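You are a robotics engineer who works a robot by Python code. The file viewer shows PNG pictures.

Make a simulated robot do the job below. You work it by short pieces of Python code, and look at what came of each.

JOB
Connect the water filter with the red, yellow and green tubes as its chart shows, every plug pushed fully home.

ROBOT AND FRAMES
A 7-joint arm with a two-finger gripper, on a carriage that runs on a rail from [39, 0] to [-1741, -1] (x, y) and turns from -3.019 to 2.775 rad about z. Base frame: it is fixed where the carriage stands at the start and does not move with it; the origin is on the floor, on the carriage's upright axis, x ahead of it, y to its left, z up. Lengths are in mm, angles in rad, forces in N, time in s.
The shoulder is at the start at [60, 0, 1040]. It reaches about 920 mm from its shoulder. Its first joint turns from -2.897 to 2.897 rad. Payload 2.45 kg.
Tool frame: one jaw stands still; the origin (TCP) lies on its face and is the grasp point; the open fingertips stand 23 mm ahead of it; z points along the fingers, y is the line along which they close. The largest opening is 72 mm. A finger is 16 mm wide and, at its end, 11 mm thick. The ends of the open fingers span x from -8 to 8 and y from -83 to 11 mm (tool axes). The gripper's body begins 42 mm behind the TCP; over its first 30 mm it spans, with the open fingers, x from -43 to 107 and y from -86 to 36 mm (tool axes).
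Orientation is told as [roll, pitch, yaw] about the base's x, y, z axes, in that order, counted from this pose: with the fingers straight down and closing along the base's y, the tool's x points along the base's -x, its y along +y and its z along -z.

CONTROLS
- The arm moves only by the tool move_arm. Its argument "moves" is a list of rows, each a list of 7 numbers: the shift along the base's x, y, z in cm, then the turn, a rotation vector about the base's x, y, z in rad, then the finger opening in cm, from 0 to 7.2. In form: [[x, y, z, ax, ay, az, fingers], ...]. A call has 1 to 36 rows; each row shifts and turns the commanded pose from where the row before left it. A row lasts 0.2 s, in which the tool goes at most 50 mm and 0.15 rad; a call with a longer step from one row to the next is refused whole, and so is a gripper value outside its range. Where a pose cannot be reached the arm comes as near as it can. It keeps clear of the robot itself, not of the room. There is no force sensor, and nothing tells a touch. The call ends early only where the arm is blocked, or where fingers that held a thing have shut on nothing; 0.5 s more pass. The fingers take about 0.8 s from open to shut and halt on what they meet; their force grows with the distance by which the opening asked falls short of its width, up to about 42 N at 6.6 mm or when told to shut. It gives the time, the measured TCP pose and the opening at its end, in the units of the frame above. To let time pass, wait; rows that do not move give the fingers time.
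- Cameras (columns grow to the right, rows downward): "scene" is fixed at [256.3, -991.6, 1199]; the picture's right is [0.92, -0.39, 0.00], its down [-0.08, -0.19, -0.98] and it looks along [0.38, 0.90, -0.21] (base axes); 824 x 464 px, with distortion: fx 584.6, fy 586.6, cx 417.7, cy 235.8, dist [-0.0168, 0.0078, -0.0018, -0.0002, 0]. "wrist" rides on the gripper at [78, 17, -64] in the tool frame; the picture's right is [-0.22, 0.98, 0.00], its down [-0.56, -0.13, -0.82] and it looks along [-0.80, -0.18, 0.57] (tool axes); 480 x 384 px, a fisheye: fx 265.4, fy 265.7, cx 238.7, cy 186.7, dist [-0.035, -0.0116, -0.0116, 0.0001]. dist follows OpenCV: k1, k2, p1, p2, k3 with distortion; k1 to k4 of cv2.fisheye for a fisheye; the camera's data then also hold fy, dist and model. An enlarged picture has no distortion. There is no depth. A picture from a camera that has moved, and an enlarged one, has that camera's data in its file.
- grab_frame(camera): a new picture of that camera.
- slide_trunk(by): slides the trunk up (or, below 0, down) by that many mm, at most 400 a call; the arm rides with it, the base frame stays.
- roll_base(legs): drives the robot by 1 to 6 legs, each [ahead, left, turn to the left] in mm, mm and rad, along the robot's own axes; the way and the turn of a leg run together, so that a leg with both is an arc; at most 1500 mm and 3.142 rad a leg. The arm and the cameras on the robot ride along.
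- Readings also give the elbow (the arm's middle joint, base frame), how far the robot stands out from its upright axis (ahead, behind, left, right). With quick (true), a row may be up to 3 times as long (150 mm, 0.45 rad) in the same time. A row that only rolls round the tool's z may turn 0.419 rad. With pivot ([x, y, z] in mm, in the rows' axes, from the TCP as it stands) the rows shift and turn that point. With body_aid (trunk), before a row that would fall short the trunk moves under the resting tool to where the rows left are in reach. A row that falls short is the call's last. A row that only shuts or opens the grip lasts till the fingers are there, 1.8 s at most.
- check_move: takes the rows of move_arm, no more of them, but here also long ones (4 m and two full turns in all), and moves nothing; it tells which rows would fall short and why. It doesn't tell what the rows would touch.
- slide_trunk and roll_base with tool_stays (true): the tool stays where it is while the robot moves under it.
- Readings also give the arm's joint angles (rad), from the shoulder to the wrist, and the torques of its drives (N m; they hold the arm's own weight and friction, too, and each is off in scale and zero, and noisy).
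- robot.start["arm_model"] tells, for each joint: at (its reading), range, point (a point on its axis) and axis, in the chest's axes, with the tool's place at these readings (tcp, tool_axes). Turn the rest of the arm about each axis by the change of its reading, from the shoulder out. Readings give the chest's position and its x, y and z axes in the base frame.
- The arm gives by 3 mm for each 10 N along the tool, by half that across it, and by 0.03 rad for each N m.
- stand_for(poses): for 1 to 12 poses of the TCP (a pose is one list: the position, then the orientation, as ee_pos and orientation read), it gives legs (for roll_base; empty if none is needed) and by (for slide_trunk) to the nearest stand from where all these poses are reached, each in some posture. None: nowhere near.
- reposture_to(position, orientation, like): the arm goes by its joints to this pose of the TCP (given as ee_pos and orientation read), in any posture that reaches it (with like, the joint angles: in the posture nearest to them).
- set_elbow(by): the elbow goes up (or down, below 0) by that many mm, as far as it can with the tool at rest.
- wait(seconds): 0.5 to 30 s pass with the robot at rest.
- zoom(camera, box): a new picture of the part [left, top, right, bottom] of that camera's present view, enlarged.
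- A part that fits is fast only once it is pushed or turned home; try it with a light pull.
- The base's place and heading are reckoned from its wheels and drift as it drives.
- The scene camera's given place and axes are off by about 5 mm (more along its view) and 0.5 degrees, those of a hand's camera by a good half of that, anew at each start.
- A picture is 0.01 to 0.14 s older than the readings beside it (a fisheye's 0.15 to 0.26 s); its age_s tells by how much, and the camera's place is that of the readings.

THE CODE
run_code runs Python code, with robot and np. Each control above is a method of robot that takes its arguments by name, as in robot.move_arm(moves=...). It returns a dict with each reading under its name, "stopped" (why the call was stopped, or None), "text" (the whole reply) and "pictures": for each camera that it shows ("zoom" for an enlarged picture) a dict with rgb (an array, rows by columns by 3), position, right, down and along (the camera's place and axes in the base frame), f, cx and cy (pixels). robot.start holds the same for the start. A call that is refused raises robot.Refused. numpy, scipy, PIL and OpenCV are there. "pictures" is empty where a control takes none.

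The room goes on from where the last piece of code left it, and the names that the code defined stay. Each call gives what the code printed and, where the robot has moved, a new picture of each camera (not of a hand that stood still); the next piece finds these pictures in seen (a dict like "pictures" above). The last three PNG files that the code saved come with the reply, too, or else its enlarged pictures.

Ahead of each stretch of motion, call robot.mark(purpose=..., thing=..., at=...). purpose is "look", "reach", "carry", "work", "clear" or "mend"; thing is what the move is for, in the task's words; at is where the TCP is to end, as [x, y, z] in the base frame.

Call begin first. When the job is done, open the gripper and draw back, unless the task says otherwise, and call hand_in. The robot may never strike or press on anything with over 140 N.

Request:
begin()

```text
The code runs in /workdir/runs/start0.
time_s: 0.0
ee_pos: [391.0, 87.6, 1275.8]
orientation: [0.0, 0.0, 0.001]
width: 72.0
joint angles: [-0.173, -0.052, 0.079, 1.712, -0.552, 1.787, -0.305]
joint torques: [-0.59, -8.37, 0.44, -7.97, -0.16, 0.1, 0.09]
elbow: [75.9, 5.0, 1451.2]
trunk travel left (down, up): [-523.0, 67.0]
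robot x, y, heading: [4.3, -1.7, 0.003]
stands out: [447.0, 1951.0, 218.0, 218.0]
chest position: [0.6, -0.7, 1041.4]
chest axes: [[1.0, 0.0, 0.0], [0.0, 1.0, 0.0], [0.0, 0.0, 1.0]]
at 0 s; pictures: scene, wrist
```

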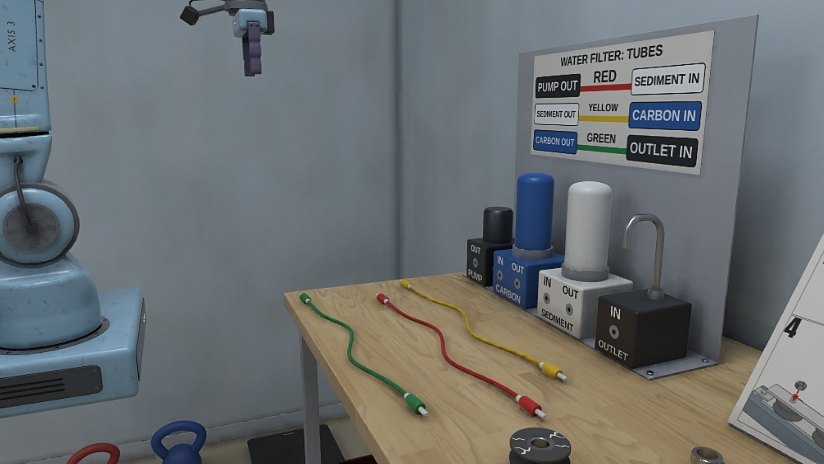

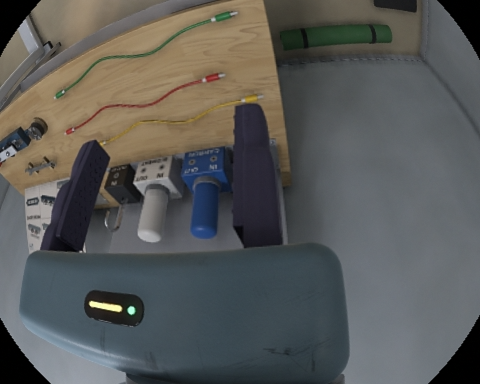

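```python
import cv2, json
from PIL import Image
s=robot.start
for k,v in s.items():
    if k!='pictures': print(k, v)
for c,p in s['pictures'].items():
    print(c,{k:v for k,v in p.items() if k!='rgb'})
z1=robot.zoom(camera='scene',box=[450,160,730,390])
z2=robot.zoom(camera='scene',box=[520,20,730,180])
z3=robot.zoom(camera='scene',box=[280,260,590,435])
for z in (z1,z2,z3):
    p=z['pictures']['zoom']; print(p['rgb'].shape,{k:v for k,v in p.items() if k!='rgb'})
print(z1['text'])
```

```text
stopped None
text time_s: 0.0
ee_pos: [391.0, 87.6, 1275.8]
orientation: [0.0, 0.0, 0.001]
width: 72.0
joint angles: [-0.173, -0.052, 0.079, 1.712, -0.552, 1.787, -0.305]
joint torques: [-0.59, -8.37, 0.44, -7.97, -0.16, 0.1, 0.09]
elbow: [75.9, 5.0, 1451.2]
trunk travel left (down, up): [-523.0, 67.0]
robot x, y, heading: [4.3, -1.7, 0.003]
stands out: [447.0, 1951.0, 218.0, 218.0]
chest position: [0.6, -0.7, 1041.4]
chest axes: [[1.0, 0.0, 0.0], [0.0, 1.0, 0.0], [0.0, 0.0, 1.0]]
time_s 0.0
ee_pos [391.0, 87.6, 1275.8]
orientation [0.0, 0.0, 0.001]
width 72.0
joint angles [-0.173, -0.052, 0.079, 1.712, -0.552, 1.787, -0.305]
joint torques [-0.59, -8.37, 0.44, -7.97, -0.16, 0.1, 0.09]
elbow [75.9, 5.0, 1451.2]
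trunk travel left (down, up) [-523.0, 67.0]
robot x, y, heading [4.3, -1.7, 0.003]
stands out [447.0, 1951.0, 218.0, 218.0]
chest position [0.6, -0.7, 1041.4]
chest axes [[1.0, 0.0, 0.0], [0.0, 1.0, 0.0], [0.0, 0.0, 1.0]]
arm_model {'at': [-0.17349, -0.05253, 0.07784, 1.71217, -0.5517, 1.78704, -0.30508], 'range': [[-2.86234, 2.86234], [-1.46608, 2.05949], [-2.56563, 2.56563], [0.03491, 2.56563], [-2.86234, 2.86234], [-2.86234, 2.86234], [-3.00197, 3.00197]], 'point': [[60.0, 0.0, -168.4], [60.0, 0.0, 0.0], [53.7, -1.1, 121.6], [76.0, 5.8, 407.3], [179.4, 32.5, 436.2], [392.0, 87.0, 416.7], [392.0, 87.0, 346.7]], 'axis': [[0.0, 0.0, -1.0], [-0.1726, 0.985, 0.0], [-0.0517, -0.0091, 0.9986], [-0.2486, 0.9686, -0.0041], [0.9649, 0.2472, -0.0888], [0.2607, 0.8262, -0.4995], [0.0003, 0.0007, -1.0]], 'slides': [False, False, False, False, False, False, False], 'tcp': [392.1, 87.1, 235.1], 'tool_axes': [[-1.0, 0.0005, -0.0003], [0.0005, 1.0, 0.0007], [0.0003, 0.0007, -1.0]]}
scene {'position': array([ 256.3, -991.6, 1199. ]), 'right': array([ 0.9217, -0.3879,  0.    ]), 'down': array([-0.08  , -0.1901, -0.9785]), 'along': array([ 0.3795,  0.9019, -0.2062]), 'f': 584.6, 'cx': 417.7, 'cy': 235.8, 'fy': 586.6, 'dist': array([-0.0168,  0.0078, -0.0018, -0.0002,  0.    ]), 'model': 'radial', 'age_s': 0.078}
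wrist {'position': array([ 312.7,  104.2, 1339.8]), 'right': array([2.181e-01, 9.759e-01, 8.000e-04]), 'down': array([ 0.5594, -0.1257,  0.8193]), 'along': array([ 0.7997, -0.1783, -0.5734]), 'f': 265.4, 'cx': 238.7, 'cy': 186.7, 'fy': 265.7, 'dist': array([-0.035 , -0.0116, -0.0116,  0.0001]), 'model': 'fisheye', 'age_s': 0.172}
(460, 824, 3) {'position': array([ 256.3, -991.6, 1199. ]), 'right': array([ 0.9217, -0.3879,  0.    ]), 'down': array([-0.08  , -0.1901, -0.9785]), 'along': array([ 0.3795,  0.9019, -0.2062]), 'f': 1166.1, 'cx': 66.3, 'cy': 150.6, 'age_s': 0.078}
(460, 824, 3) {'position': array([ 256.3, -991.6, 1199. ]), 'right': array([ 0.9217, -0.3879,  0.    ]), 'down': array([-0.08  , -0.1901, -0.9785]), 'along': array([ 0.3795,  0.9019, -0.2062]), 'f': 1679.3, 'cx': -185.7, 'cy': 619.3, 'age_s': 0.078}
(460, 824, 3) {'position': array([ 256.3, -991.6, 1199. ]), 'right': array([ 0.9217, -0.3879,  0.    ]), 'down': array([-0.08  , -0.1901, -0.9785]), 'along': array([ 0.3795,  0.9019, -0.2062]), 'f': 1531.9, 'cx': 366.1, 'cy': -63.3, 'age_s': 0.078}
1.99 times; it has an f, cx and cy of its own
at 0 s; pictures: 002_zoom.png, 003_zoom.png, 004_zoom.png
```

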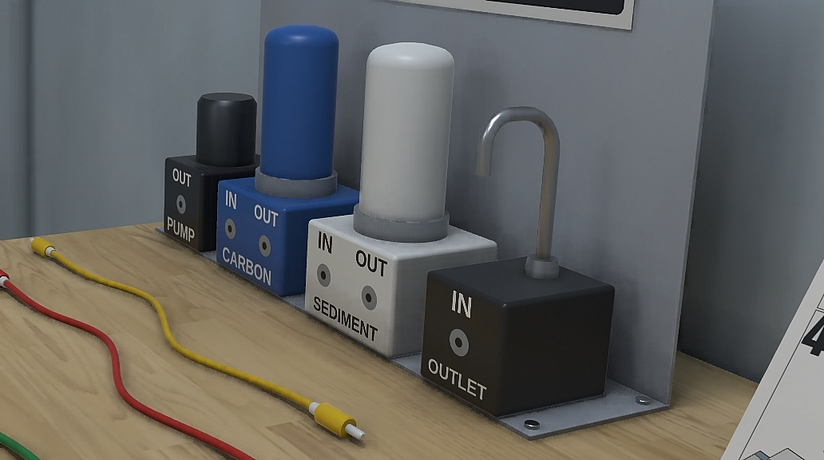

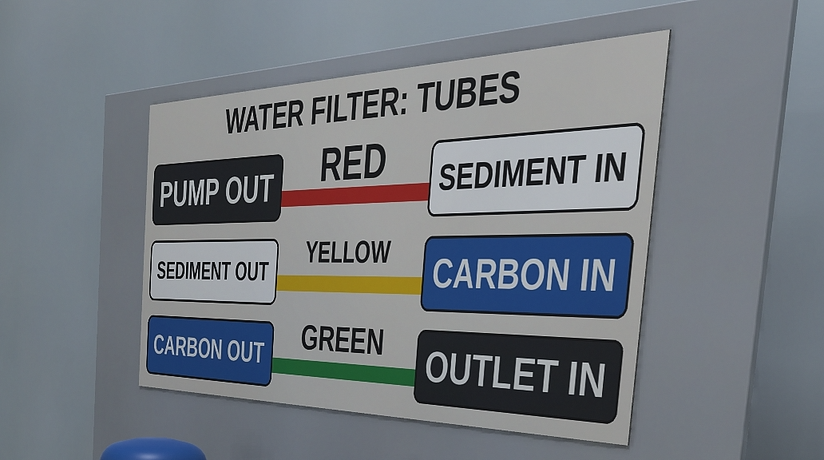

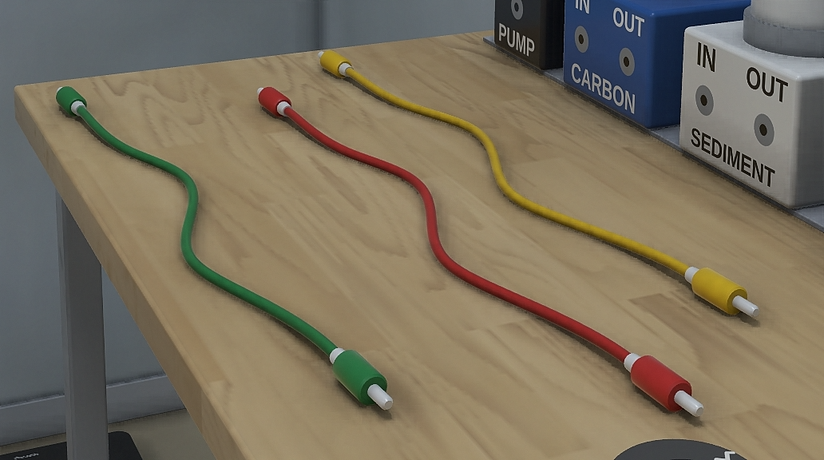

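```python
np.set_printoptions(precision=2,suppress=True,linewidth=150)
def ray(p,u,v):
    fy=p.get('fy',p['f'])
    K=np.array([[p['f'],0,p['cx']],[0,fy,p['cy']],[0,0,1.]])
    pt=np.array([[[u,v]]],float)
    m=p.get('model')
    if m=='fisheye': x,y=cv2.fisheye.undistortPoints(pt,K,np.array(p['dist'],float))[0,0]
    elif m=='radial': x,y=cv2.undistortPoints(pt,K,np.array(p['dist'],float))[0,0]
    else: x,y=(u-p['cx'])/p['f'],(v-p['cy'])/fy
    d=x*np.array(p['right'])+y*np.array(p['down'])+np.array(p['along'])
    return np.array(p['position'],float),d/np.linalg.norm(d)
def proj(p,X):
    X=np.atleast_2d(np.array(X,float))-p['position']
    C=np.stack([X@p['right'],X@p['down'],X@p['along']],1)
    fy=p.get('fy',p['f'])
    K=np.array([[p['f'],0,p['cx']],[0,fy,p['cy']],[0,0,1.]])
    m=p.get('model')
    if m=='fisheye': uv=cv2.fisheye.projectPoints(C[None],np.zeros(3),np.zeros(3),K,np.array(p['dist'],float))[0][0]
    elif m=='radial': uv=cv2.projectPoints(C,np.zeros(3),np.zeros(3),K,np.array(p['dist'],float))[0][:,0]
    else: uv=np.stack([C[:,0]/C[:,2]*p['f']+p['cx'],C[:,1]/C[:,2]*fy+p['cy']],1)
    return uv.squeeze()
def tri(rays):
    A=np.zeros((3,3));b=np.zeros(3)
    for o,d in rays:
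        M=np.eye(3)-np.outer(d,d);A+=M;b+=M@o
    X=np.linalg.solve(A,b)
    return X,[round(float(np.linalg.norm(np.cross(X-o,d))),2) for o,d in rays]
def onz(r,z):
    o,d=r; return o+d*(z-o[2])/d[2]
def Z(cam,box):
    return robot.zoom(camera=cam,box=[int(b) for b in box])['pictures']['zoom']
def info(p): print(p['rgb'].shape,{k:v for k,v in p.items() if k!='rgb'})
S1,S2,S3=[z['pictures']['zoom'] for z in (z1,z2,z3)]
W1=Z('wrist',[170,0,300,110]);W2=Z('wrist',[30,70,140,170]);W3=Z('wrist',[100,120,240,210])
for w in (W1,W2,W3): info(w)
```

```text
(480, 480, 3) {'position': array([ 312.7,  104.2, 1339.8]), 'right': array([0.22, 0.98, 0.  ]), 'down': array([ 0.56, -0.13,  0.82]), 'along': array([ 0.8 , -0.18, -0.57]), 'f': 760.1, 'cx': 254.5, 'cy': 698.6, 'age_s': 0.172}
(480, 480, 3) {'position': array([ 312.7,  104.2, 1339.8]), 'right': array([0.22, 0.98, 0.  ]), 'down': array([ 0.56, -0.13,  0.82]), 'along': array([ 0.8 , -0.18, -0.57]), 'f': 584.9, 'cx': 709.5, 'cy': 457.5, 'age_s': 0.172}
(480, 480, 3) {'position': array([ 312.7,  104.2, 1339.8]), 'right': array([0.22, 0.98, 0.  ]), 'down': array([ 0.56, -0.13,  0.82]), 'along': array([ 0.8 , -0.18, -0.57]), 'f': 791.8, 'cx': 475.7, 'cy': 315.1, 'age_s': 0.172}
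at 0 s; pictures: 005_zoom.png, 006_zoom.png, 007_zoom.png
```

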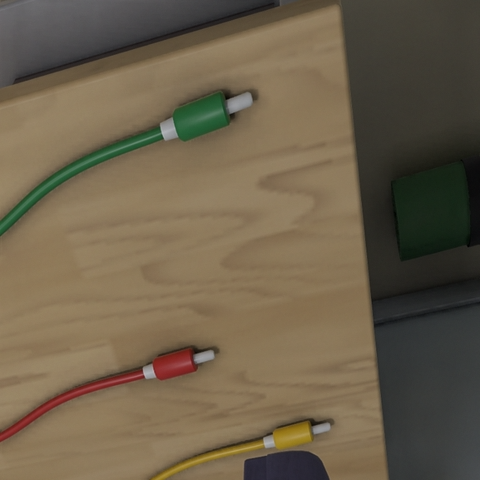

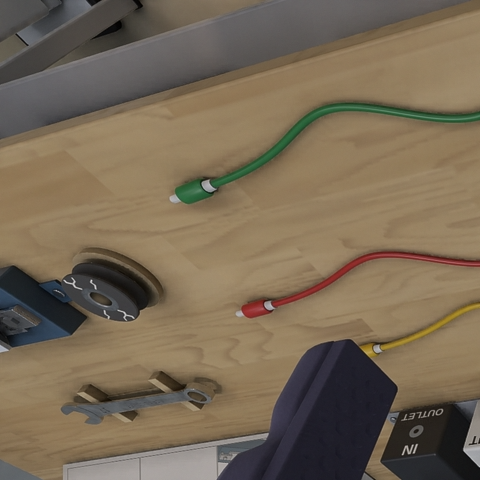

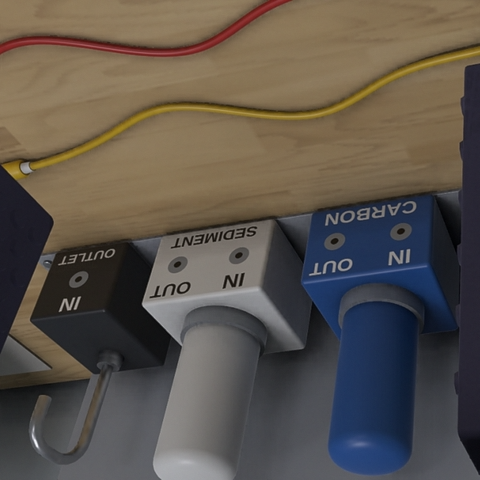

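```python
pts={'outlet':((S1,459,342),(W3,78,279)),'sed_out':((S1,368.5,297),(W3,177.5,264.5)),'sed_in':((S1,323.5,275),(W3,239.5,255)),
'car_out':((S1,264.5,245.5),(W3,334.5,241)),'car_in':((S1,230,228.5),(W3,400.5,231)),
'g_far':((S3,71,100),(W1,201,116)),'r_far':((S3,274,101),(W1,174,364)),'y_far':((S3,335,63),(W1,293,434.5)),
'g_near':((S3,359,376),(W2,193,191)),'r_near':((S3,661,383),(W2,256,309)),
'g_tip':((S3,387,404),(W2,171,199)),'r_tip':((S3,698,410),(W2,237,314)),
'g_col':((S3,334,353),(W2,213,184)),'r_col':((S3,629,360),(W2,272,304.5)),'y_col':((S3,689,273),(W2,380,347.5)),
'corner':((S3,15,88),(W1,338,3))}
for k,v in pts.items():
    print(k,*tri([ray(*a) for a in v]))
A=Z('scene',[465,240,575,310]);B=Z('scene',[535,280,645,360]);C=Z('scene',[490,355,590,425])
```

```text
outlet [ 806.33 -385.31  894.07] [6.11, 6.11]
sed_out [ 806.27 -283.08  894.75] [6.09, 6.09]
sed_in [ 806.72 -222.35  894.38] [6.25, 6.25]
car_out [ 806.51 -132.16  895.09] [6.33, 6.33]
car_in [806.37 -71.99 895.28] [6.42, 6.42]
g_far [460.15  43.47 861.46] [5.66, 5.66]
r_far [592.   -13.54 859.86] [5.98, 5.98]
y_far [665.55  55.32 859.58] [6.45, 6.45]
g_near [ 497.37 -399.11  857.42] [5.06, 5.06]
r_near [ 620.61 -458.2   856.64] [5.22, 5.22]
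g_tip [ 499.55 -425.95  856.62] [5.08, 5.08]
r_tip [ 622.23 -484.37  856.3 ] [5.33, 5.33]
g_col [ 495.09 -375.18  858.24] [4.56, 4.56]
r_col [ 618.37 -435.35  857.62] [5.01, 5.01]
y_col [ 698.26 -366.82  857.66] [5.55, 5.55]
corner [433.82 119.93 851.52] [5.94, 5.94]
at 0 s; pictures: 008_zoom.png, 009_zoom.png, 010_zoom.png
```

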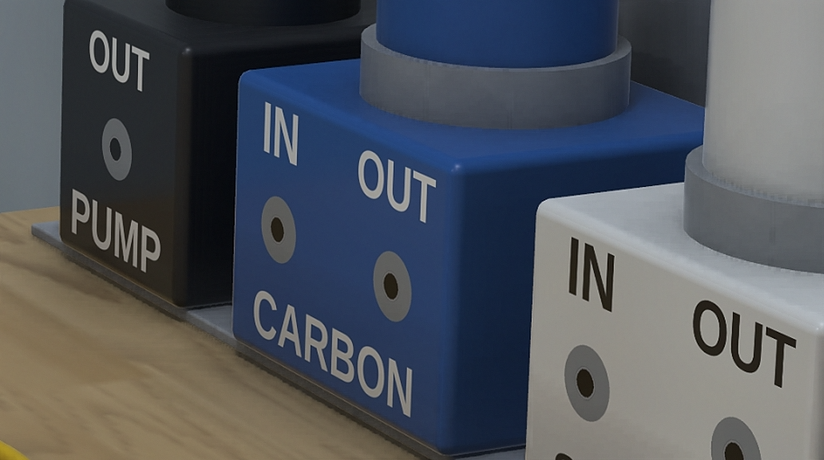

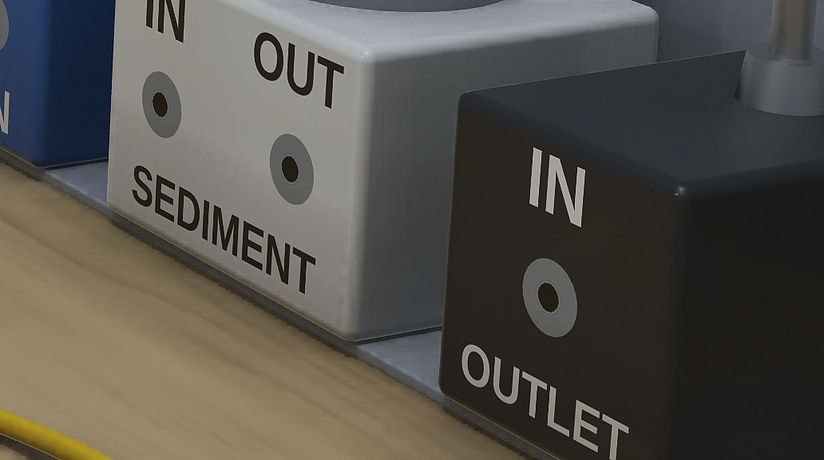

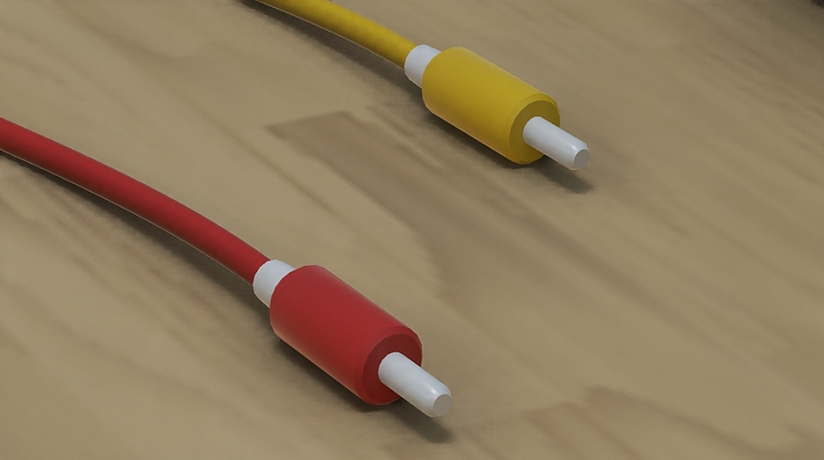

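```python
G0=Z('scene',[160,0,310,85]); T0=Z('scene',[570,170,720,320]); W4=Z('wrist',[40,0,300,160])
info(G0)
```

```text
(460, 824, 3) {'position': array([ 256.3, -991.6, 1199. ]), 'right': array([ 0.92, -0.39,  0.  ]), 'down': array([-0.08, -0.19, -0.98]), 'along': array([ 0.38,  0.9 , -0.21]), 'f': 3158.7, 'cx': 1401.6, 'cy': 1271.9, 'age_s': 0.078}
at 0 s; pictures: 011_zoom.png, 012_zoom.png, 013_zoom.png
```

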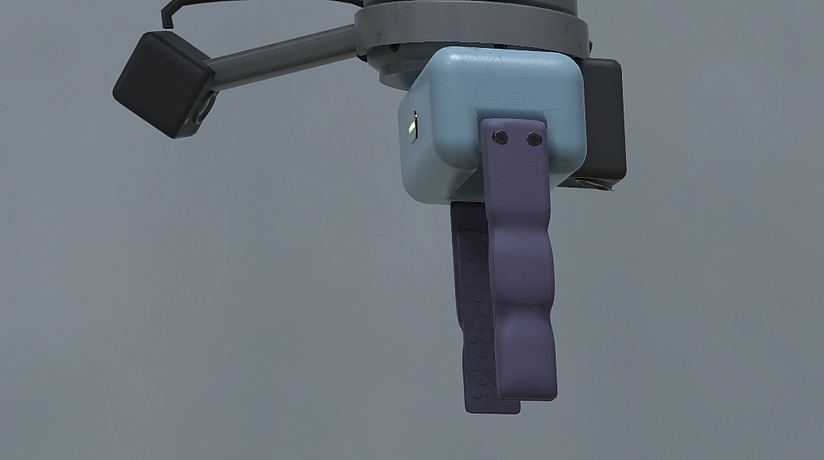

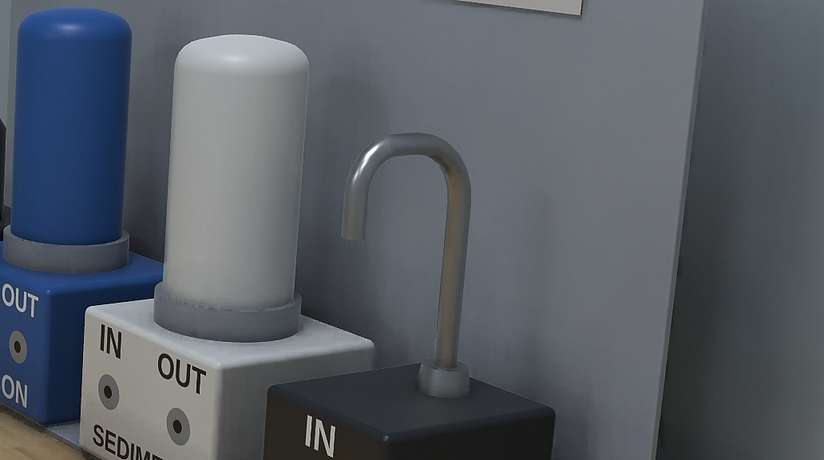

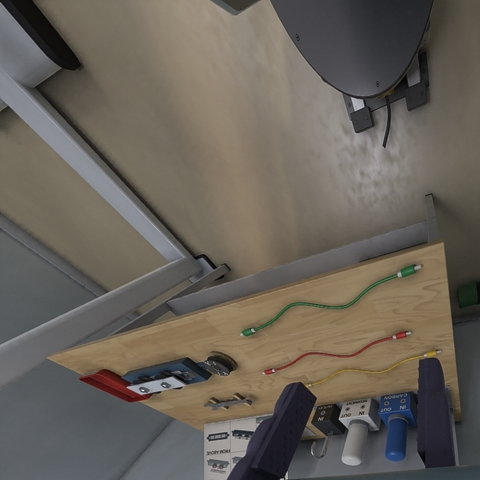

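```python
from scipy.spatial.transform import Rotation as Rot
R0=np.diag([-1.,1,-1])
def Rof(o): return Rot.from_euler('xyz',o).as_matrix()@R0
def ori(R): return Rot.from_matrix(R@R0.T).as_euler('xyz')
def onplane(r,p0,n):
    o,d=r; return o+d*((np.array(p0)-o)@n)/(d@n)
P=np.array(s['ee_pos']);R=Rof(s['orientation'])
for t in [(8,0,23),(-8,0,23),(8,-83,23),(-8,-83,23),(78,17,-64)]:
    print(t,proj(G0,P+R@np.array(t)))
for n,uv,ty in [('fix tip L',(467,412),0),('fix tip R',(520,412),0),('mov L',(501,398),-83),('mov R',(557,398),-83),('cam low',(178,138),17),('cam back',(112,94),17),('cam top',(150,32),17),('black low',(626,180),-10),('black top',(622,60),-10),('ring R',(590,40),0),('ring L',(355,35),0)]:
    X=onplane(ray(G0,*uv),P+R[:,1]*ty,R[:,1]); print(n,R.T@(X-P))
print('spout',tri([ray(T0,353,238),ray(W3,44,398)]))
print('tap base',tri([ray(T0,445,368),ray(W3,107,366)]))
print('tap top',onplane(ray(T0,412,133),[0,-385,0],np.array([0,1,0])))
print('white top',tri([ray(T0,243,42),ray(W3,193,466)]))
print('blue top',tri([ray(T0,75,12),ray(W3,370,452)]))
for uv in [(167,280),(295,295),(154,300),(301,310)]:
    o,d=ray(T0,*uv); c=tri([ray(T0,243,42),ray(W3,193,466)])[0]; n=np.array([d[1],-d[0]]);n/=np.linalg.norm(n); print((c-o)[:2]@n)
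print('pump',onplane(ray(A,117,149),[806.4,0,0],np.array([1,0,0])),onplane(ray(A,278,229),[806.4,0,0],np.array([1,0,0])),onplane(ray(A,457,165),[806.4,0,0],np.array([1,0,0])))
for n,l in {'y':[(345,70),(400,102),(470,125),(495,160),(510,192),(600,232),(689,273)],'r':[(285,110),(330,143),(400,170),(430,200),(438,250),(500,292),(570,322),(629,360)],'g':[(80,110),(120,145),(180,172),(192,205),(190,255),(270,308),(334,353)]}.items():
    L=np.array([onz(ray(S3,*uv),853) for uv in l]);print(n,L[:,:2].round().tolist(),np.linalg.norm(np.diff(L,axis=0),axis=1).sum())
```

```text
(8, 0, 23) [457.91 434.22]
(-8, 0, 23) [509.37 435.25]
(8, -83, 23) [491.4  420.47]
(-8, -83, 23) [546.73 421.67]
(78, 17, -64) [200.86 142.83]
fix tip L [ 4.84 -0.   16.01]
fix tip R [-11.68  -0.    15.64]
mov L [  4.92 -83.    16.46]
mov R [-11.31 -83.    16.06]
cam low [ 84.62  17.   -65.11]
cam back [102.68  17.   -76.97]
cam top [ 90.37  17.   -95.73]
black low [-47.21 -10.   -56.04]
black top [-47.77 -10.   -92.21]
ring R [-39.75   0.   -99.19]
ring L [ 31.72  -0.   -96.05]
spout (array([ 816.25, -387.  , 1013.91]), [5.54, 5.54])
tap base (array([ 876.91, -386.71,  946.23]), [5.75, 5.75])
tap top [ 850.61 -385.   1063.54]
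white top (array([ 854.69, -255.14, 1079.28]), [11.49, 11.49])
blue top (array([ 856.  , -102.79, 1080.99]), [10.63, 10.63])
26.82365698251958
-37.9390023986855
32.9482940024621
-41.4036223110905
pump [806.4   16.24 902.89] [806.4  -79.77 902.36] [ 806.4  -168.4   942.69]
y [[684.0, 66.0], [691.0, -23.0], [714.0, -88.0], [698.0, -157.0], [681.0, -210.0], [699.0, -285.0], [713.0, -352.0]] 431.0357688967699
r [[607.0, -8.0], [612.0, -85.0], [634.0, -150.0], [630.0, -203.0], [602.0, -272.0], [609.0, -333.0], [625.0, -378.0], [631.0, -423.0]] 428.1958180098655
g [[473.0, 49.0], [481.0, -35.0], [504.0, -99.0], [495.0, -155.0], [473.0, -225.0], [492.0, -305.0], [504.0, -363.0]] 423.08823024322567
at 0 s; pictures: none, as the robot has not moved
```

```python
def Rg(yaw,tilt):  # plug axis points along yaw; fingers lean toward the pin by tilt
    return Rot.from_euler('z',yaw).as_matrix()@Rot.from_euler('y',-tilt).as_matrix()@R0
th=np.radians(21)
print(Rg(0,th))
def pose(c,yaw,t=th):
    R=Rg(yaw,t); return list(np.array(c)-R@np.array([0,-10,17]))+list(ori(R))
poses=[pose((795,-387,895),0,np.radians(24)),pose((795,-285,895),0),pose((795,25,895),0),pose((703,-390,858),-1.5),pose((668,55,858),1.65),pose((620,-458,858),-1.5),pose((460,43,858),1.65),pose((497,-399,858),-1.5)]
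r=robot.stand_for(poses=[[float(x) for x in p] for p in poses]);print(r['text'])
# plug size
info(C)
z=857
for n,uv in [('tip',(441,405)),('pinbase',(392,367)),('back',(298,298)),('col',(268,280))]: print(n,onz(ray(C,*uv),z))
X=onz(ray(C,345,333),z);dist=np.linalg.norm(X-C['position'])
def ang(p,a,b): return np.arccos(ray(p,*a)[1]@ray(p,*b)[1])
print('dia',ang(C,(369,298),(318,367))*dist,'pin',ang(C,(424,371),(405,397))*(dist-20))
X=np.array([806,-385,895]);dist=np.linalg.norm(X-C['position'])
print('hole',ang(B,(548,283),(548,312))*dist/0.945,'ring',ang(B,(548,258),(550,337))*dist/0.945)
```

```text
[[-0.93  0.    0.36]
 [ 0.    1.    0.  ]
 [-0.36  0.   -0.93]]
legs: None
by: None
(460, 824, 3) {'position': array([ 256.3, -991.6, 1199. ]), 'right': array([ 0.92, -0.39,  0.  ]), 'down': array([-0.08, -0.19, -0.98]), 'along': array([ 0.38,  0.9 , -0.21]), 'f': 3811.8, 'cx': -388.4, 'cy': -776.4, 'age_s': 0.078}
tip [ 629.04 -482.37  857.  ]
pinbase [ 628.75 -467.72  857.  ]
back [ 627.34 -439.24  857.  ]
col [ 626.   -431.07  857.  ]
dia 15.579530444193939 pin 5.649284725419871
hole 7.410140375823927 ring 20.16442597633495
at 0 s; pictures: scene, wrist
```

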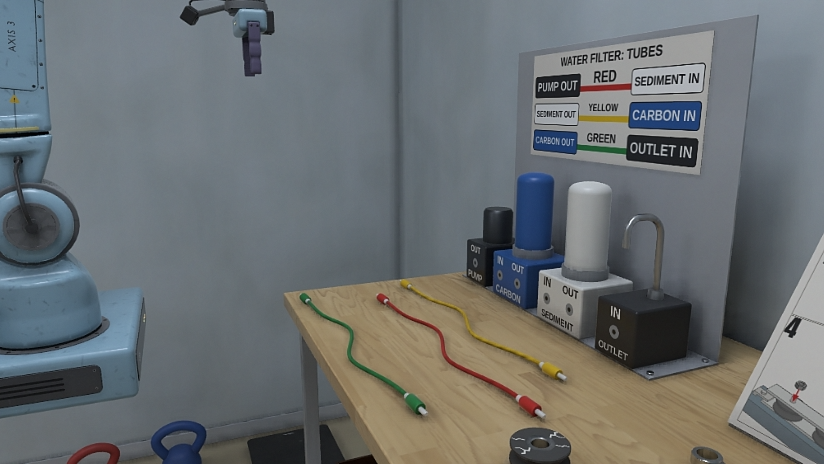

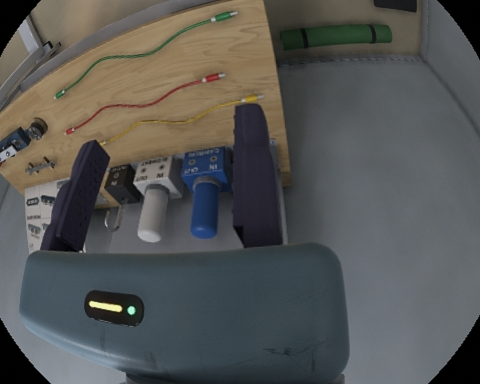

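```python
def pose(c,yaw,t=th):
    R=Rg(yaw,t); return [float(x) for x in list(np.array(c)-R@np.array([0,-8,18]))+list(ori(R))]
names={'out':((795,-387,895),0),'sedout':((795,-285,895),0),'pump':((795,25,895),0),'yn':((703,-390,858),-1.5),'yf':((668,55,858),1.65),'rn':((620,-458,858),-1.5),'gf':((460,43,858),1.65),'gn':((497,-399,858),-1.5)}
for n,(c,y) in names.items():
    for t in (15,21,30,38):
        r=robot.stand_for(poses=[pose(c,y,np.radians(t))]);print(n,t,r['text'].replace('\n',' '))
```

```text
out 15 legs: None by: None
out 21 legs: None by: None
out 30 legs: None by: None
out 38 legs: [[36.8, 0.0, 0.0]] by: 0.0
sedout 15 legs: None by: None
sedout 21 legs: [[36.8, 0.0, 0.0]] by: 0.0
sedout 30 legs: [[36.8, 0.0, 0.0]] by: 0.0
sedout 38 legs: [[36.8, 0.0, 0.0]] by: 0.0
pump 15 legs: [[36.8, 0.0, 0.0]] by: 0.0
pump 21 legs: [[36.8, 0.0, 0.0]] by: 0.0
pump 30 legs: [[36.8, 0.0, 0.0]] by: 0.0
pump 38 legs: [[36.8, 0.0, 0.0]] by: 0.0
yn 15 legs: [[36.8, 0.0, 0.0], [0.0, 0.0, -0.262]] by: 0.0
yn 21 legs: [[36.8, 0.0, 0.0]] by: 0.0
yn 30 legs: [[36.8, 0.0, 0.0]] by: 0.0
yn 38 legs: [[36.8, 0.0, 0.0]] by: 0.0
yf 15 legs: [[36.8, 0.0, 0.0]] by: 0.0
yf 21 legs: [[36.8, 0.0, 0.0]] by: 0.0
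yf 30 legs: [[36.8, 0.0, 0.0]] by: 0.0
yf 38 legs: [[36.8, 0.0, 0.0]] by: 0.0
rn 15 legs: [[36.8, 0.0, 0.0]] by: 0.0
rn 21 legs: [[36.8, 0.0, 0.0]] by: 0.0
rn 30 legs: [[36.8, 0.0, 0.0]] by: 0.0
rn 38 legs: [[36.8, 0.0, 0.0]] by: 0.0
gf 15 legs: [] by: 0.0
gf 21 legs: [] by: 0.0
gf 30 legs: [] by: 0.0
gf 38 legs: [] by: 0.0
gn 15 legs: [] by: 0.0
gn 21 legs: [] by: 0.0
gn 30 legs: [] by: 0.0
gn 38 legs: [] by: 0.0
at 0 s; pictures: scene, wrist
```

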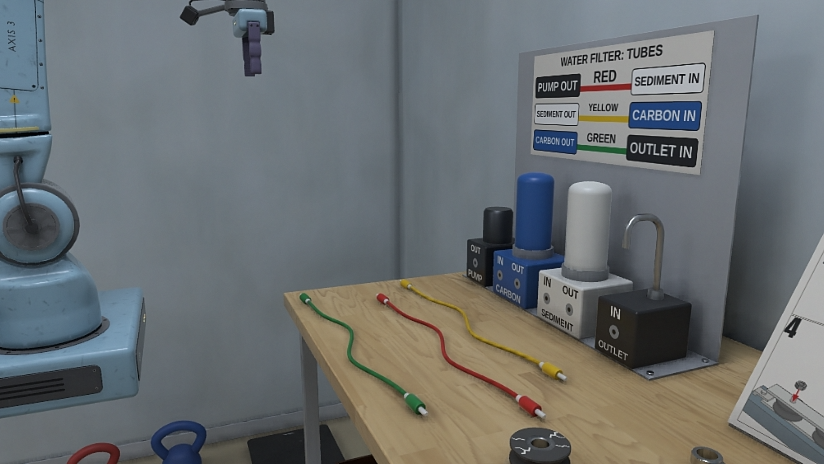

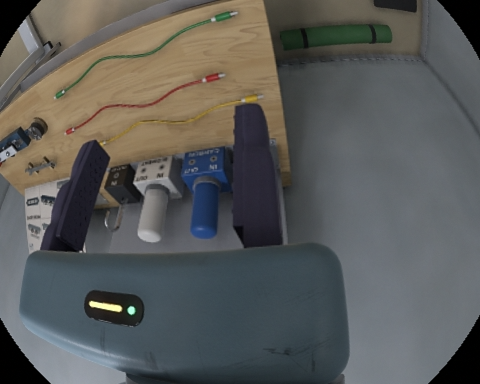

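```python
am=s['arm_model']
def fk(q):
    T=np.eye(4);pts=[]
    for i in range(7):
        a=np.array(am['axis'][i]);a/=np.linalg.norm(a);p=np.array(am['point'][i])
        pts.append((T@np.r_[p,1])[:3])
        Ri=Rot.from_rotvec(a*(q[i]-am['at'][i])).as_matrix();Ti=np.eye(4);Ti[:3,:3]=Ri;Ti[:3,3]=p-Ri@p
        T=T@Ti
    return (T@np.r_[am['tcp'],1])[:3],T[:3,:3]@np.array(am['tool_axes']).T,pts
def rows_between(P0,Ra,lst,w=3.6):
    out=[]
    for p,Rb in lst:
        out.append([float(x) for x in list((np.array(p)-P0)/10)+list(Rot.from_matrix(Rb@Ra.T).as_rotvec())+[w]]);P0=np.array(p);Ra=Rb
    return out
for x in (730,745,755,765,775):
    p=pose((x,-387,895),0,np.radians(25));Rr=Rof(p[3:]);wr=np.array(p[:3])-181.6*Rr[:,2]
    r=robot.check_move(moves=rows_between(P,R,[(p[:3],Rr)]))
    print(x,np.linalg.norm(wr-[60,0,1041]).round(),r['text'])
for turn in (0,-0.3,-0.5):
  sh=np.array([37+60*np.cos(turn),60*np.sin(turn),1041])
  for n,(c,y) in names.items():
    o=[]
    for t in (21,26,30):
        p=pose(c,y,np.radians(t));wr=np.array(p[:3])-181.6*Rof(p[3:])[:,2];o.append(np.linalg.norm(wr-sh).round())
    print(turn,n,o)
```

```text
730 698.0 every row is in reach
745 711.0 every row is in reach
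755 720.0 every row is in reach
765 728.0 every row is in reach
775 737.0 would fall short: row 1 (row 1: the arm is stretched; short by 4.0 mm and 0.0 rad; no clear posture reaches the last pose from here; it does with the tool turned by [0.0, -0.524, 0.0] rad about the base axes; with body_aid the robot looks for a place from which the rows are in reach)
0 out [np.float64(733.0), np.float64(719.0), np.float64(709.0)]
0 sedout [np.float64(686.0), np.float64(671.0), np.float64(660.0)]
0 pump [np.float64(629.0), np.float64(612.0), np.float64(600.0)]
0 yn [np.float64(687.0), np.float64(679.0), np.float64(673.0)]
0 yf [np.float64(569.0), np.float64(571.0), np.float64(573.0)]
0 rn [np.float64(652.0), np.float64(642.0), np.float64(635.0)]
0 gf [np.float64(362.0), np.float64(365.0), np.float64(368.0)]
0 gn [np.float64(519.0), np.float64(508.0), np.float64(500.0)]
-0.3 out [np.float64(727.0), np.float64(712.0), np.float64(702.0)]
-0.3 sedout [np.float64(682.0), np.float64(667.0), np.float64(655.0)]
-0.3 pump [np.float64(632.0), np.float64(616.0), np.float64(604.0)]
-0.3 yn [np.float64(681.0), np.float64(673.0), np.float64(668.0)]
-0.3 yf [np.float64(571.0), np.float64(573.0), np.float64(574.0)]
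-0.3 rn [np.float64(644.0), np.float64(634.0), np.float64(627.0)]
-0.3 gf [np.float64(364.0), np.float64(366.0), np.float64(368.0)]
-0.3 gn [np.float64(510.0), np.float64(500.0), np.float64(492.0)]
-0.5 out [np.float64(725.0), np.float64(711.0), np.float64(700.0)]
-0.5 sedout [np.float64(682.0), np.float64(667.0), np.float64(655.0)]
-0.5 pump [np.float64(638.0), np.float64(622.0), np.float64(609.0)]
-0.5 yn [np.float64(681.0), np.float64(673.0), np.float64(668.0)]
-0.5 yf [np.float64(576.0), np.float64(577.0), np.float64(579.0)]
-0.5 rn [np.float64(642.0), np.float64(632.0), np.float64(625.0)]
-0.5 gf [np.float64(368.0), np.float64(370.0), np.float64(371.0)]
-0.5 gn [np.float64(507.0), np.float64(497.0), np.float64(490.0)]
at 0 s; pictures: scene, wrist
```

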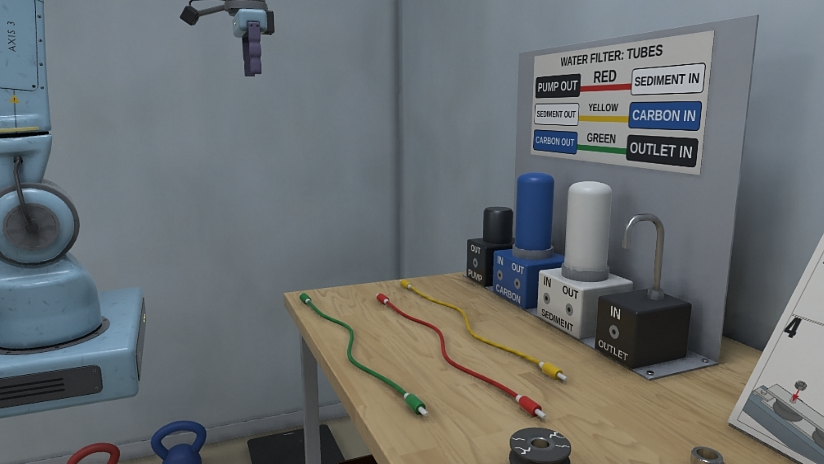

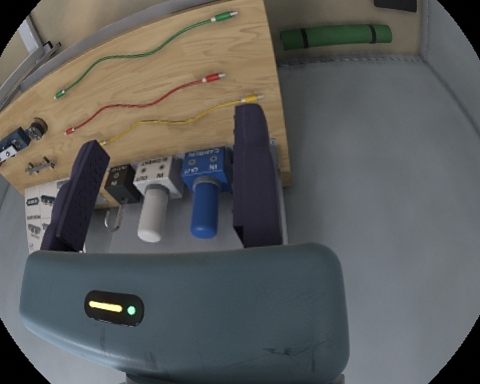

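```python
robot.mark(purpose='reach',thing='yellow tube',at=[434,-52,1276])
r=robot.roll_base(legs=[[36.8,0,0],[0,0,-0.35]]);print(r['text']);last=r
```

```text
time_s: 1.8
ee_pos: [434.4, -54.2, 1273.9]
orientation: [0.001, -0.001, -0.353]
width: 72.0
joint angles: [-0.173, -0.052, 0.077, 1.712, -0.55, 1.787, -0.305]
joint torques: [-0.37, -8.76, 0.77, -8.0, -0.24, 0.15, 0.16]
elbow: [110.4, -18.9, 1449.2]
trunk travel left (down, up): [-523.0, 67.0]
robot x, y, heading: [34.3, 1.8, -0.355]
stands out: [448.0, 1907.0, 218.0, 800.0]
chest position: [37.2, -0.5, 1041.4]
chest axes: [[0.9387, -0.3448, -0.0003], [0.3448, 0.9387, 0.0002], [0.0002, -0.0003, 1.0]]
at 2 s; pictures: scene, wrist
```

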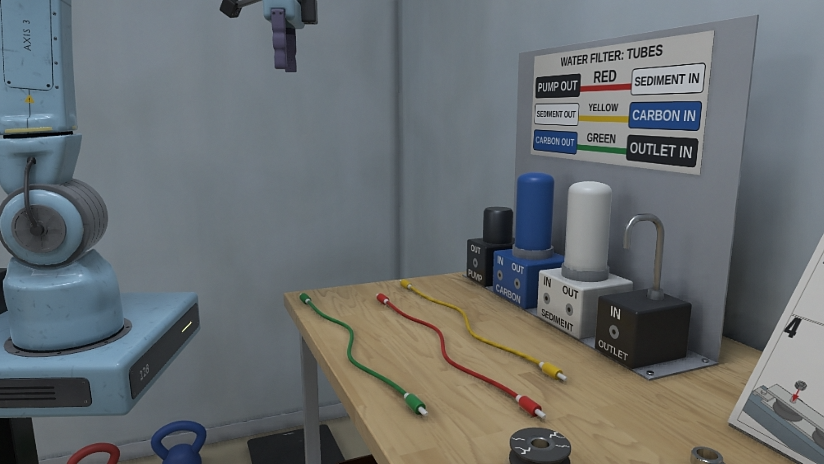

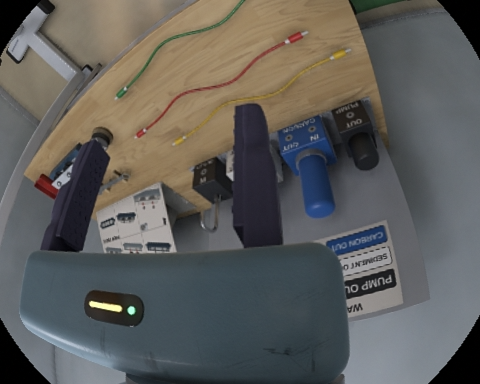

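```python
cur={'scene':seen['scene'],'wrist':seen['wrist']}
def zoomAt(cam,X,mag=6):
    p=cur[cam];u,v=proj(p,X);H,W=p['rgb'].shape[:2]
    if cam=='scene': hw,hh=W/mag/2,H/mag/2
    else: hw=hh=W/mag/2
    u=np.clip(u,hw,W-hw);v=np.clip(v,hh,H-hh)
    z=Z(cam,[round(u-hw),round(v-hh),round(u+hw),round(v+hh)]);z['cam']=cam
    z['P']=np.array(last['ee_pos']);z['R']=Rof(last['orientation']);z['w']=last['width']
    return z
ports={'pump':[806.4,25,895],'car_in':[806.4,-72,895],'car_out':[806.4,-132,895],'sed_in':[806.4,-222.4,894.5],'sed_out':[806.4,-283,894.5],'outlet':[806.4,-385.3,894]}
def crop(p,uv,r=40,k=4,marks=()):
    u,v=int(round(uv[0])),int(round(uv[1]))
    im=cv2.copyMakeBorder(p['rgb'],r*3,r*3,r*3,r*3,cv2.BORDER_CONSTANT)[v+2*r:v+4*r,u+2*r:u+4*r]
    im=cv2.resize(im,None,fx=k,fy=k,interpolation=cv2.INTER_CUBIC)
    for m in marks:
        x,y=(m[0]-u+r+.5)*k-.5,(m[1]-v+r+.5)*k-.5
        cv2.drawMarker(im,(int(round(x)),int(round(y))),(255,0,255),cv2.MARKER_CROSS,7,1)
    return im
def save(im,n): Image.fromarray(im).save(n)
from scipy import ndimage as ndi
from scipy.optimize import least_squares, minimize
def findport(p,X,rng=12):
    # match ring (r=10) and hole (r=3.7) edges on the plane x=const
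    g=ndi.gaussian_filter(p['rgb'].astype(float),(0.8,0.8,0))
    a=np.linspace(0,2*np.pi,40,endpoint=False);c=np.stack([0*a,np.cos(a),np.sin(a)],1)
    X=np.array(X,float);u0=proj(p,X)
    offs=[proj(p,X+c*r)-u0 for r in (2.9,4.5,9.2,10.8)]
    def samp(uv): return np.stack([ndi.map_coordinates(g[...,k],[uv[...,1],uv[...,0]],order=1,mode='nearest') for k in range(3)],-1)
    def sc(U):
        s=[samp(U[:,None]+o[None]) for o in offs]
        return np.sqrt(np.clip((s[1]-s[0]).mean(-1),0,None)).mean(-1)+np.sqrt(np.abs(s[3]-s[2]).mean(-1)).mean(-1)
    m=np.abs(offs[2]).max()/9.2*rng
    for step,half in((1,m),(0.1,1.5)):
        gr=np.arange(-half,half+1e-6,step);U=u0+np.stack(np.meshgrid(gr,gr),-1).reshape(-1,2)
        S=sc(U);u0=U[S.argmax()]
    return u0,S.max()
obs=[]  # (name,pic,uv)
ims=[]
for n,X in ports.items():
    z=zoomAt('scene',X);uv,sc=findport(z,X);obs.append((n,z,uv));ims.append(crop(z,uv,50,2,[uv]));print(n,uv,sc)
im2=[]
for n in ('pump','car_in','car_out','outlet'):
    z=zoomAt('wrist',ports[n]);uv,sc=findport(z,ports[n],16);obs.append((n,z,uv));im2.append(crop(z,uv,50,2,[uv]));print(n,uv,sc)
save(np.vstack([np.hstack(ims),np.hstack(im2+[0*im2[0]]*2)]),'a.png')
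P=np.array(last['ee_pos']);R=Rof(last['orientation'])
G1=zoomAt('scene',P+R@[0,-40,0]);save(G1['rgb'],'b.png')
Y1=zoomAt('wrist',[700,-390,855]);Y2=zoomAt('wrist',[665,55,855]);save(np.hstack([Y1['rgb'],Y2['rgb']]),'c.png')
np.set_printoptions(precision=4);info(Y1);np.set_printoptions(precision=2)
```

```text
pump [423.78 212.6 ] 12.886661681081144
car_in [424.3  214.14] 12.027906233671917
car_out [425.54 211.61] 12.439905615204808
sed_in [425.2  213.38] 14.092160524994796
sed_out [426.26 211.21] 14.35968102983147
outlet [424.84 210.28] 15.492872447364604
pump [172.26 272.52] 12.87860970055803
car_in [177.7  263.76] 11.280592801995095
car_out [218.1  293.82] 9.332399426164375
outlet [221.56 274.7 ] 5.807130388126344
(480, 480, 3) {'position': array([ 365.1,  -11.9, 1341.3]), 'right': array([0.5408, 0.8412, 0.0027]), 'down': array([ 0.4816, -0.3122,  0.8189]), 'along': array([ 0.6896, -0.4416, -0.5739]), 'f': 1436.9, 'cx': 548.7, 'cy': 509.0, 'age_s': 0.201, 'cam': 'wrist', 'P': array([ 434.4,  -54.2, 1273.9]), 'R': array([[-0.9383,  0.3457,  0.0013],
       [ 0.3457,  0.9383,  0.0006],
       [-0.001 ,  0.001 , -1.    ]]), 'w': 72.0}
at 2 s; pictures: a.png, b.png, c.png
```

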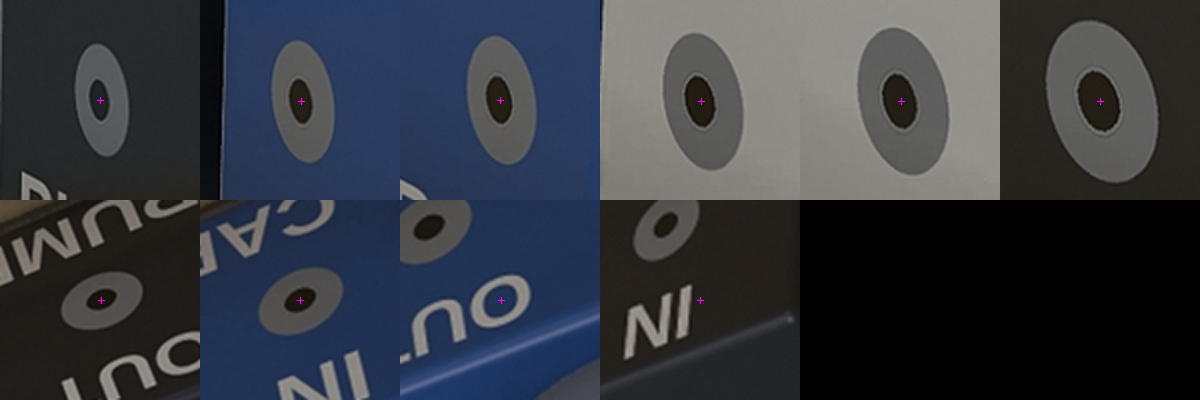

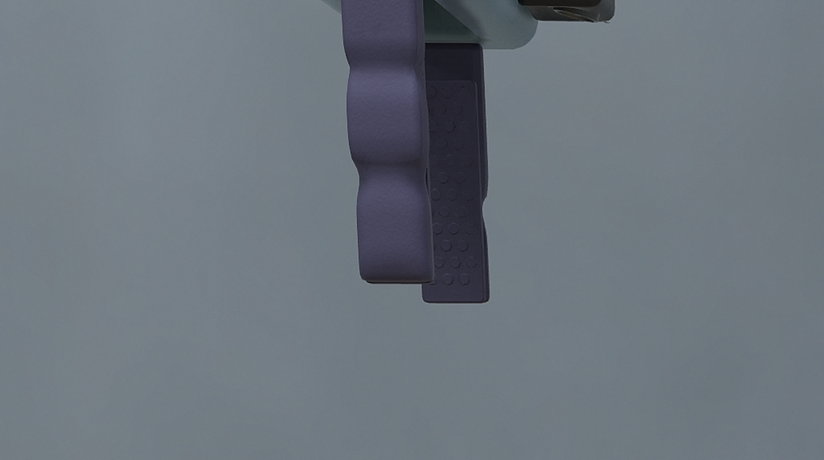

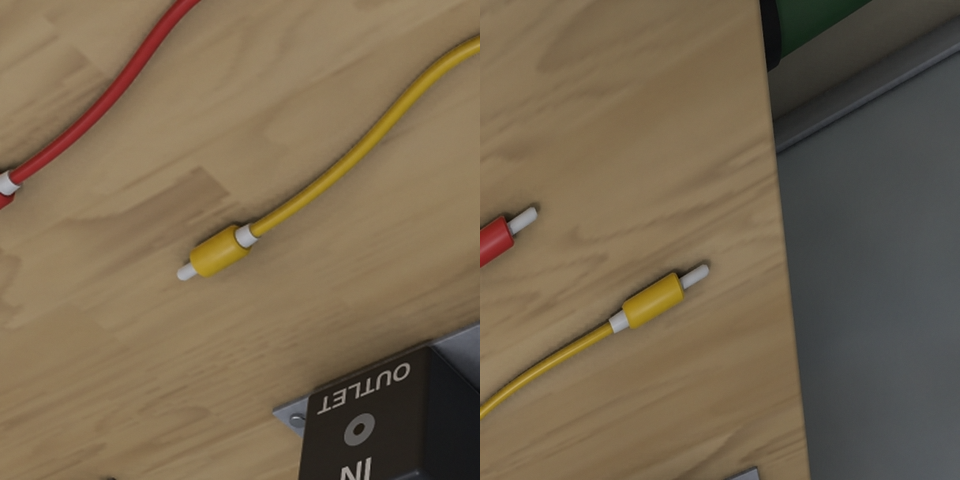

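```python
def findport(p,X,rng=12,u0=None):
    g=ndi.gaussian_filter(p['rgb'].astype(float),(0.8,0.8,0))
    a=np.linspace(0,2*np.pi,40,endpoint=False);c=np.stack([0*a,np.cos(a),np.sin(a)],1)
    X=np.array(X,float);uc=proj(p,X)
    offs=[proj(p,X+c*r)-uc for r in (3.3,4.1,9.7,10.5)]
    u0=uc if u0 is None else np.array(u0,float)
    def samp(uv): return np.stack([ndi.map_coordinates(g[...,k],[uv[...,1],uv[...,0]],order=1,mode='nearest') for k in range(3)],-1)
    def sc(U):
        s=[samp(U[:,None]+o[None]) for o in offs]
        return np.sqrt(np.clip((s[1]-s[0]).mean(-1),0,None)).mean(-1)+np.sqrt(np.abs(s[3]-s[2]).mean(-1)).mean(-1)
    m=np.abs(offs[2]).max()/9.2*rng
    for step,half in ((1,m),(0.1,1.5)):
        gr=np.arange(-half,half+1e-6,step);U=u0+np.stack(np.meshgrid(gr,gr),-1).reshape(-1,2)
        S=sc(U);u0=U[S.argmax()]
    return u0,S.max()
o2=[]
for i,(n,z,uv) in enumerate(obs):
    if i==8: uv=uv+np.array([429-500,227-300])/2
    if i==9: uv=uv+np.array([666-700,224-300])/2
    uv,sc=findport(z,ports[n],2,uv);o2.append((n,z,uv));print(n,uv,sc)
obs=o2
for w in (W1,W2,W3,G0):
    w['P']=np.array(s['ee_pos']);w['R']=Rof(s['orientation']);w['cam']='wrist'
for w in (G0,S1,S3,A,B,C): w['cam']='scene'
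for n in ('outlet','sed_out','sed_in','car_out','car_in'):
    uv,sc=findport(W3,ports[n],2,pts[n][1][1:]);obs.append((n,W3,uv))
for n in ('g_far','r_far','y_far','g_near','r_near'):
    for a in pts[n]: obs.append((n,a[0],np.array(a[1:],float)))
obs+= [('y_near',Y1,np.array([219.,251])),('y_near',C,np.array([491.,105.5])),('y_far',Y2,np.array([173.,301]))]
# nominal camera in tool
def camR(p): return np.stack([p['right'],p['down'],p['along']],1)
print(Y1['R'].T@camR(Y1),Y1['R'].T@(Y1['position']-Y1['P']),W3['R'].T@(W3['position']-W3['P']))
tobs=[(G0,(0,0,23),(493,413)),(G1,(0,0,23),(456,302)),(G0,(0,-83,23),(529,398)),(G1,(0,-83,23),(396,280))]
cal=np.zeros(12)
def fix(p,c=None,e=None):
    c=cal if c is None else c
    k=c[:6] if p['cam']=='scene' else c[6:12]
    if e is not None: k=k+e
    Rc=camR(p);U,_,Vt=np.linalg.svd(Rc);Rc=U@Vt
    q=dict(p);q['position']=p['position']+Rc@k[:3];Rn=Rc@Rot.from_rotvec(k[3:]/1000).as_matrix()
    q['right'],q['down'],q['along']=Rn.T;return q
PT={}
def BA(verbose=True):
    global cal
    nm=sorted({o[0] for o in obs})
    nm=[n for n in nm if len({tuple(o[1]['position']) for o in obs if o[0]==n})>1]
    X0=[tri([ray(fix(p),*uv) for n,p,uv in obs if n==m])[0] for m in nm]
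    keys=sorted({tuple(o[1]['position']) for o in obs if o[1]['cam']=='wrist'})
    N=len(nm)
    def f(x,rep=False):
        c=x[:12];X=dict(zip(nm,x[12:12+3*N].reshape(-1,3)));E=dict(zip(keys,x[12+3*N:].reshape(-1,6)));res=[]
        for n,p,uv in obs:
            if n not in X: continue
            q=fix(p,c,E[tuple(p['position'])] if p['cam']=='wrist' else None)
            d=(X[n]-q['position'])@q['along'];e=(proj(q,X[n])-uv)
            sg=np.hypot(0.5,0.15*p['f']/d)*(1 if n in ports else 2)
            res+=list(e/sg)
            if rep and np.abs(e/sg).max()>1.5: print('big',n,p['cam'],e/sg)
        for p,t,uv in tobs:
            q=fix(p,c);Xw=p['P']+p['R']@np.array(t);d=(Xw-q['position'])@q['along'];e=(proj(q,Xw)-uv)*d/p['f'];res+=list(e/0.5)
            if rep: print('tool',p['cam'],t,e)
        for e in E.values(): res+=list(e/np.array([.3,.3,.3,1,1,1]))
        res+=list(c/np.array([4,4,7,7,7,7,2.5,2.5,4,4,4,4]))
        zs=np.array([X[n][2] for n in ports]);res+=list((zs-zs.mean())/0.2)
        zs=np.array([X[n][2] for n in nm if n[1:] in('_far','_near')]);res+=list((zs-zs.mean())/0.5)
        return np.array(res)
    x0=np.r_[cal,np.ravel(X0),np.zeros(6*len(keys))]
    r=least_squares(f,x0);cal=r.x[:12];sd=np.sqrt(np.diag(np.linalg.inv(r.jac.T@r.jac)))
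    for i,n in enumerate(nm):
        PT[n]=r.x[12+3*i:15+3*i]
        if verbose: print(n,PT[n],sd[12+3*i:15+3*i])
    print('cal',cal,'\nsd',sd[:12],'cost',r.cost);f(r.x,verbose)
BA()
F1=Z('wrist',[215,85,295,165]);F2=Z('wrist',[50,125,130,205])
for F in (F1,F2): F.update(cam='wrist',P=P,R=R)
def draw(p,Xs,col=(255,0,255),im=None):
    im=p['rgb'].copy() if im is None else im
    for uv in np.atleast_2d(proj(fix(p),Xs)): cv2.drawMarker(im,tuple(int(round(x)) for x in uv),col,cv2.MARKER_CROSS,7,1)
    return im
save(np.hstack([draw(F1,[P+R@[x,y,23] for x in (-8,8) for y in (0,11)]),draw(F2,[P+R@[x,y,23] for x in (-8,8) for y in (-72,-83)])]),'a.png')
```

```text
pump [423.63 212.55] 9.52811728195746
car_in [424.13 214.17] 9.361646482242282
car_out [425.23 211.6 ] 9.818062141997883
sed_in [424.79 213.27] 10.714255764913263
sed_out [425.8  211.04] 10.956394054709964
outlet [424.28 210.12] 12.006401388564598
pump [172.28 272.45] 9.288755717041546
car_in [177.68 263.54] 8.388246007095981
car_out [182.05 257.17] 8.473943759910044
outlet [204.53 237.17] 9.536641232755322
[[-0.22 -0.56 -0.8 ]
 [ 0.98 -0.13 -0.18]
 [-0.   -0.82  0.57]] [ 79.58  15.8  -67.46] [ 78.28  16.68 -64.  ]
car_in [816.02 -77.64 878.68] [2.57 2.68 2.08]
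car_out [ 815.2  -140.24  878.7 ] [2.55 2.65 2.08]
g_far [458.93  43.82 841.52] [1.36 2.43 2.06]
g_near [ 493.92 -415.37  841.59] [1.62 2.82 2.11]
outlet [ 811.89 -401.67  878.74] [2.64 2.94 2.08]
pump [817.36  23.56 878.75] [2.62 2.84 2.09]
r_far [595.19 -16.14 841.25] [1.8  2.53 2.09]
r_near [ 620.29 -476.15  841.15] [2.07 2.99 2.14]
sed_in [ 814.27 -233.6   878.63] [2.56 2.71 2.08]
sed_out [ 813.71 -295.92  878.64] [2.59 2.77 2.08]
y_far [672.13  55.36 841.07] [2.15 2.71 2.11]
y_near [ 703.22 -405.9   840.58] [2.28 2.86 2.13]
cal [ -3.54  11.9  -30.2   -5.37   5.66   7.25   5.71  -1.37  -5.06  -2.05  -0.87  -2.22] 
sd [2.08 1.68 4.53 1.58 2.23 2.5  2.13 1.88 1.31 2.59 2.9  1.84] cost 129.85166903632836
big outlet wrist [2.11 0.97]
big outlet wrist [-2.74 -2.34]
big g_far scene [-2.66  2.13]
big g_far wrist [0.54 1.86]
big y_far wrist [0.51 1.96]
big y_near wrist [-0.03  2.25]
tool scene (0, 0, 23) [ 0.43 -1.02]
tool scene (0, 0, 23) [-1.09  0.73]
tool scene (0, -83, 23) [ 0.78 -0.77]
tool scene (0, -83, 23) [0.45 1.15]
at 2 s; pictures: a.png
```

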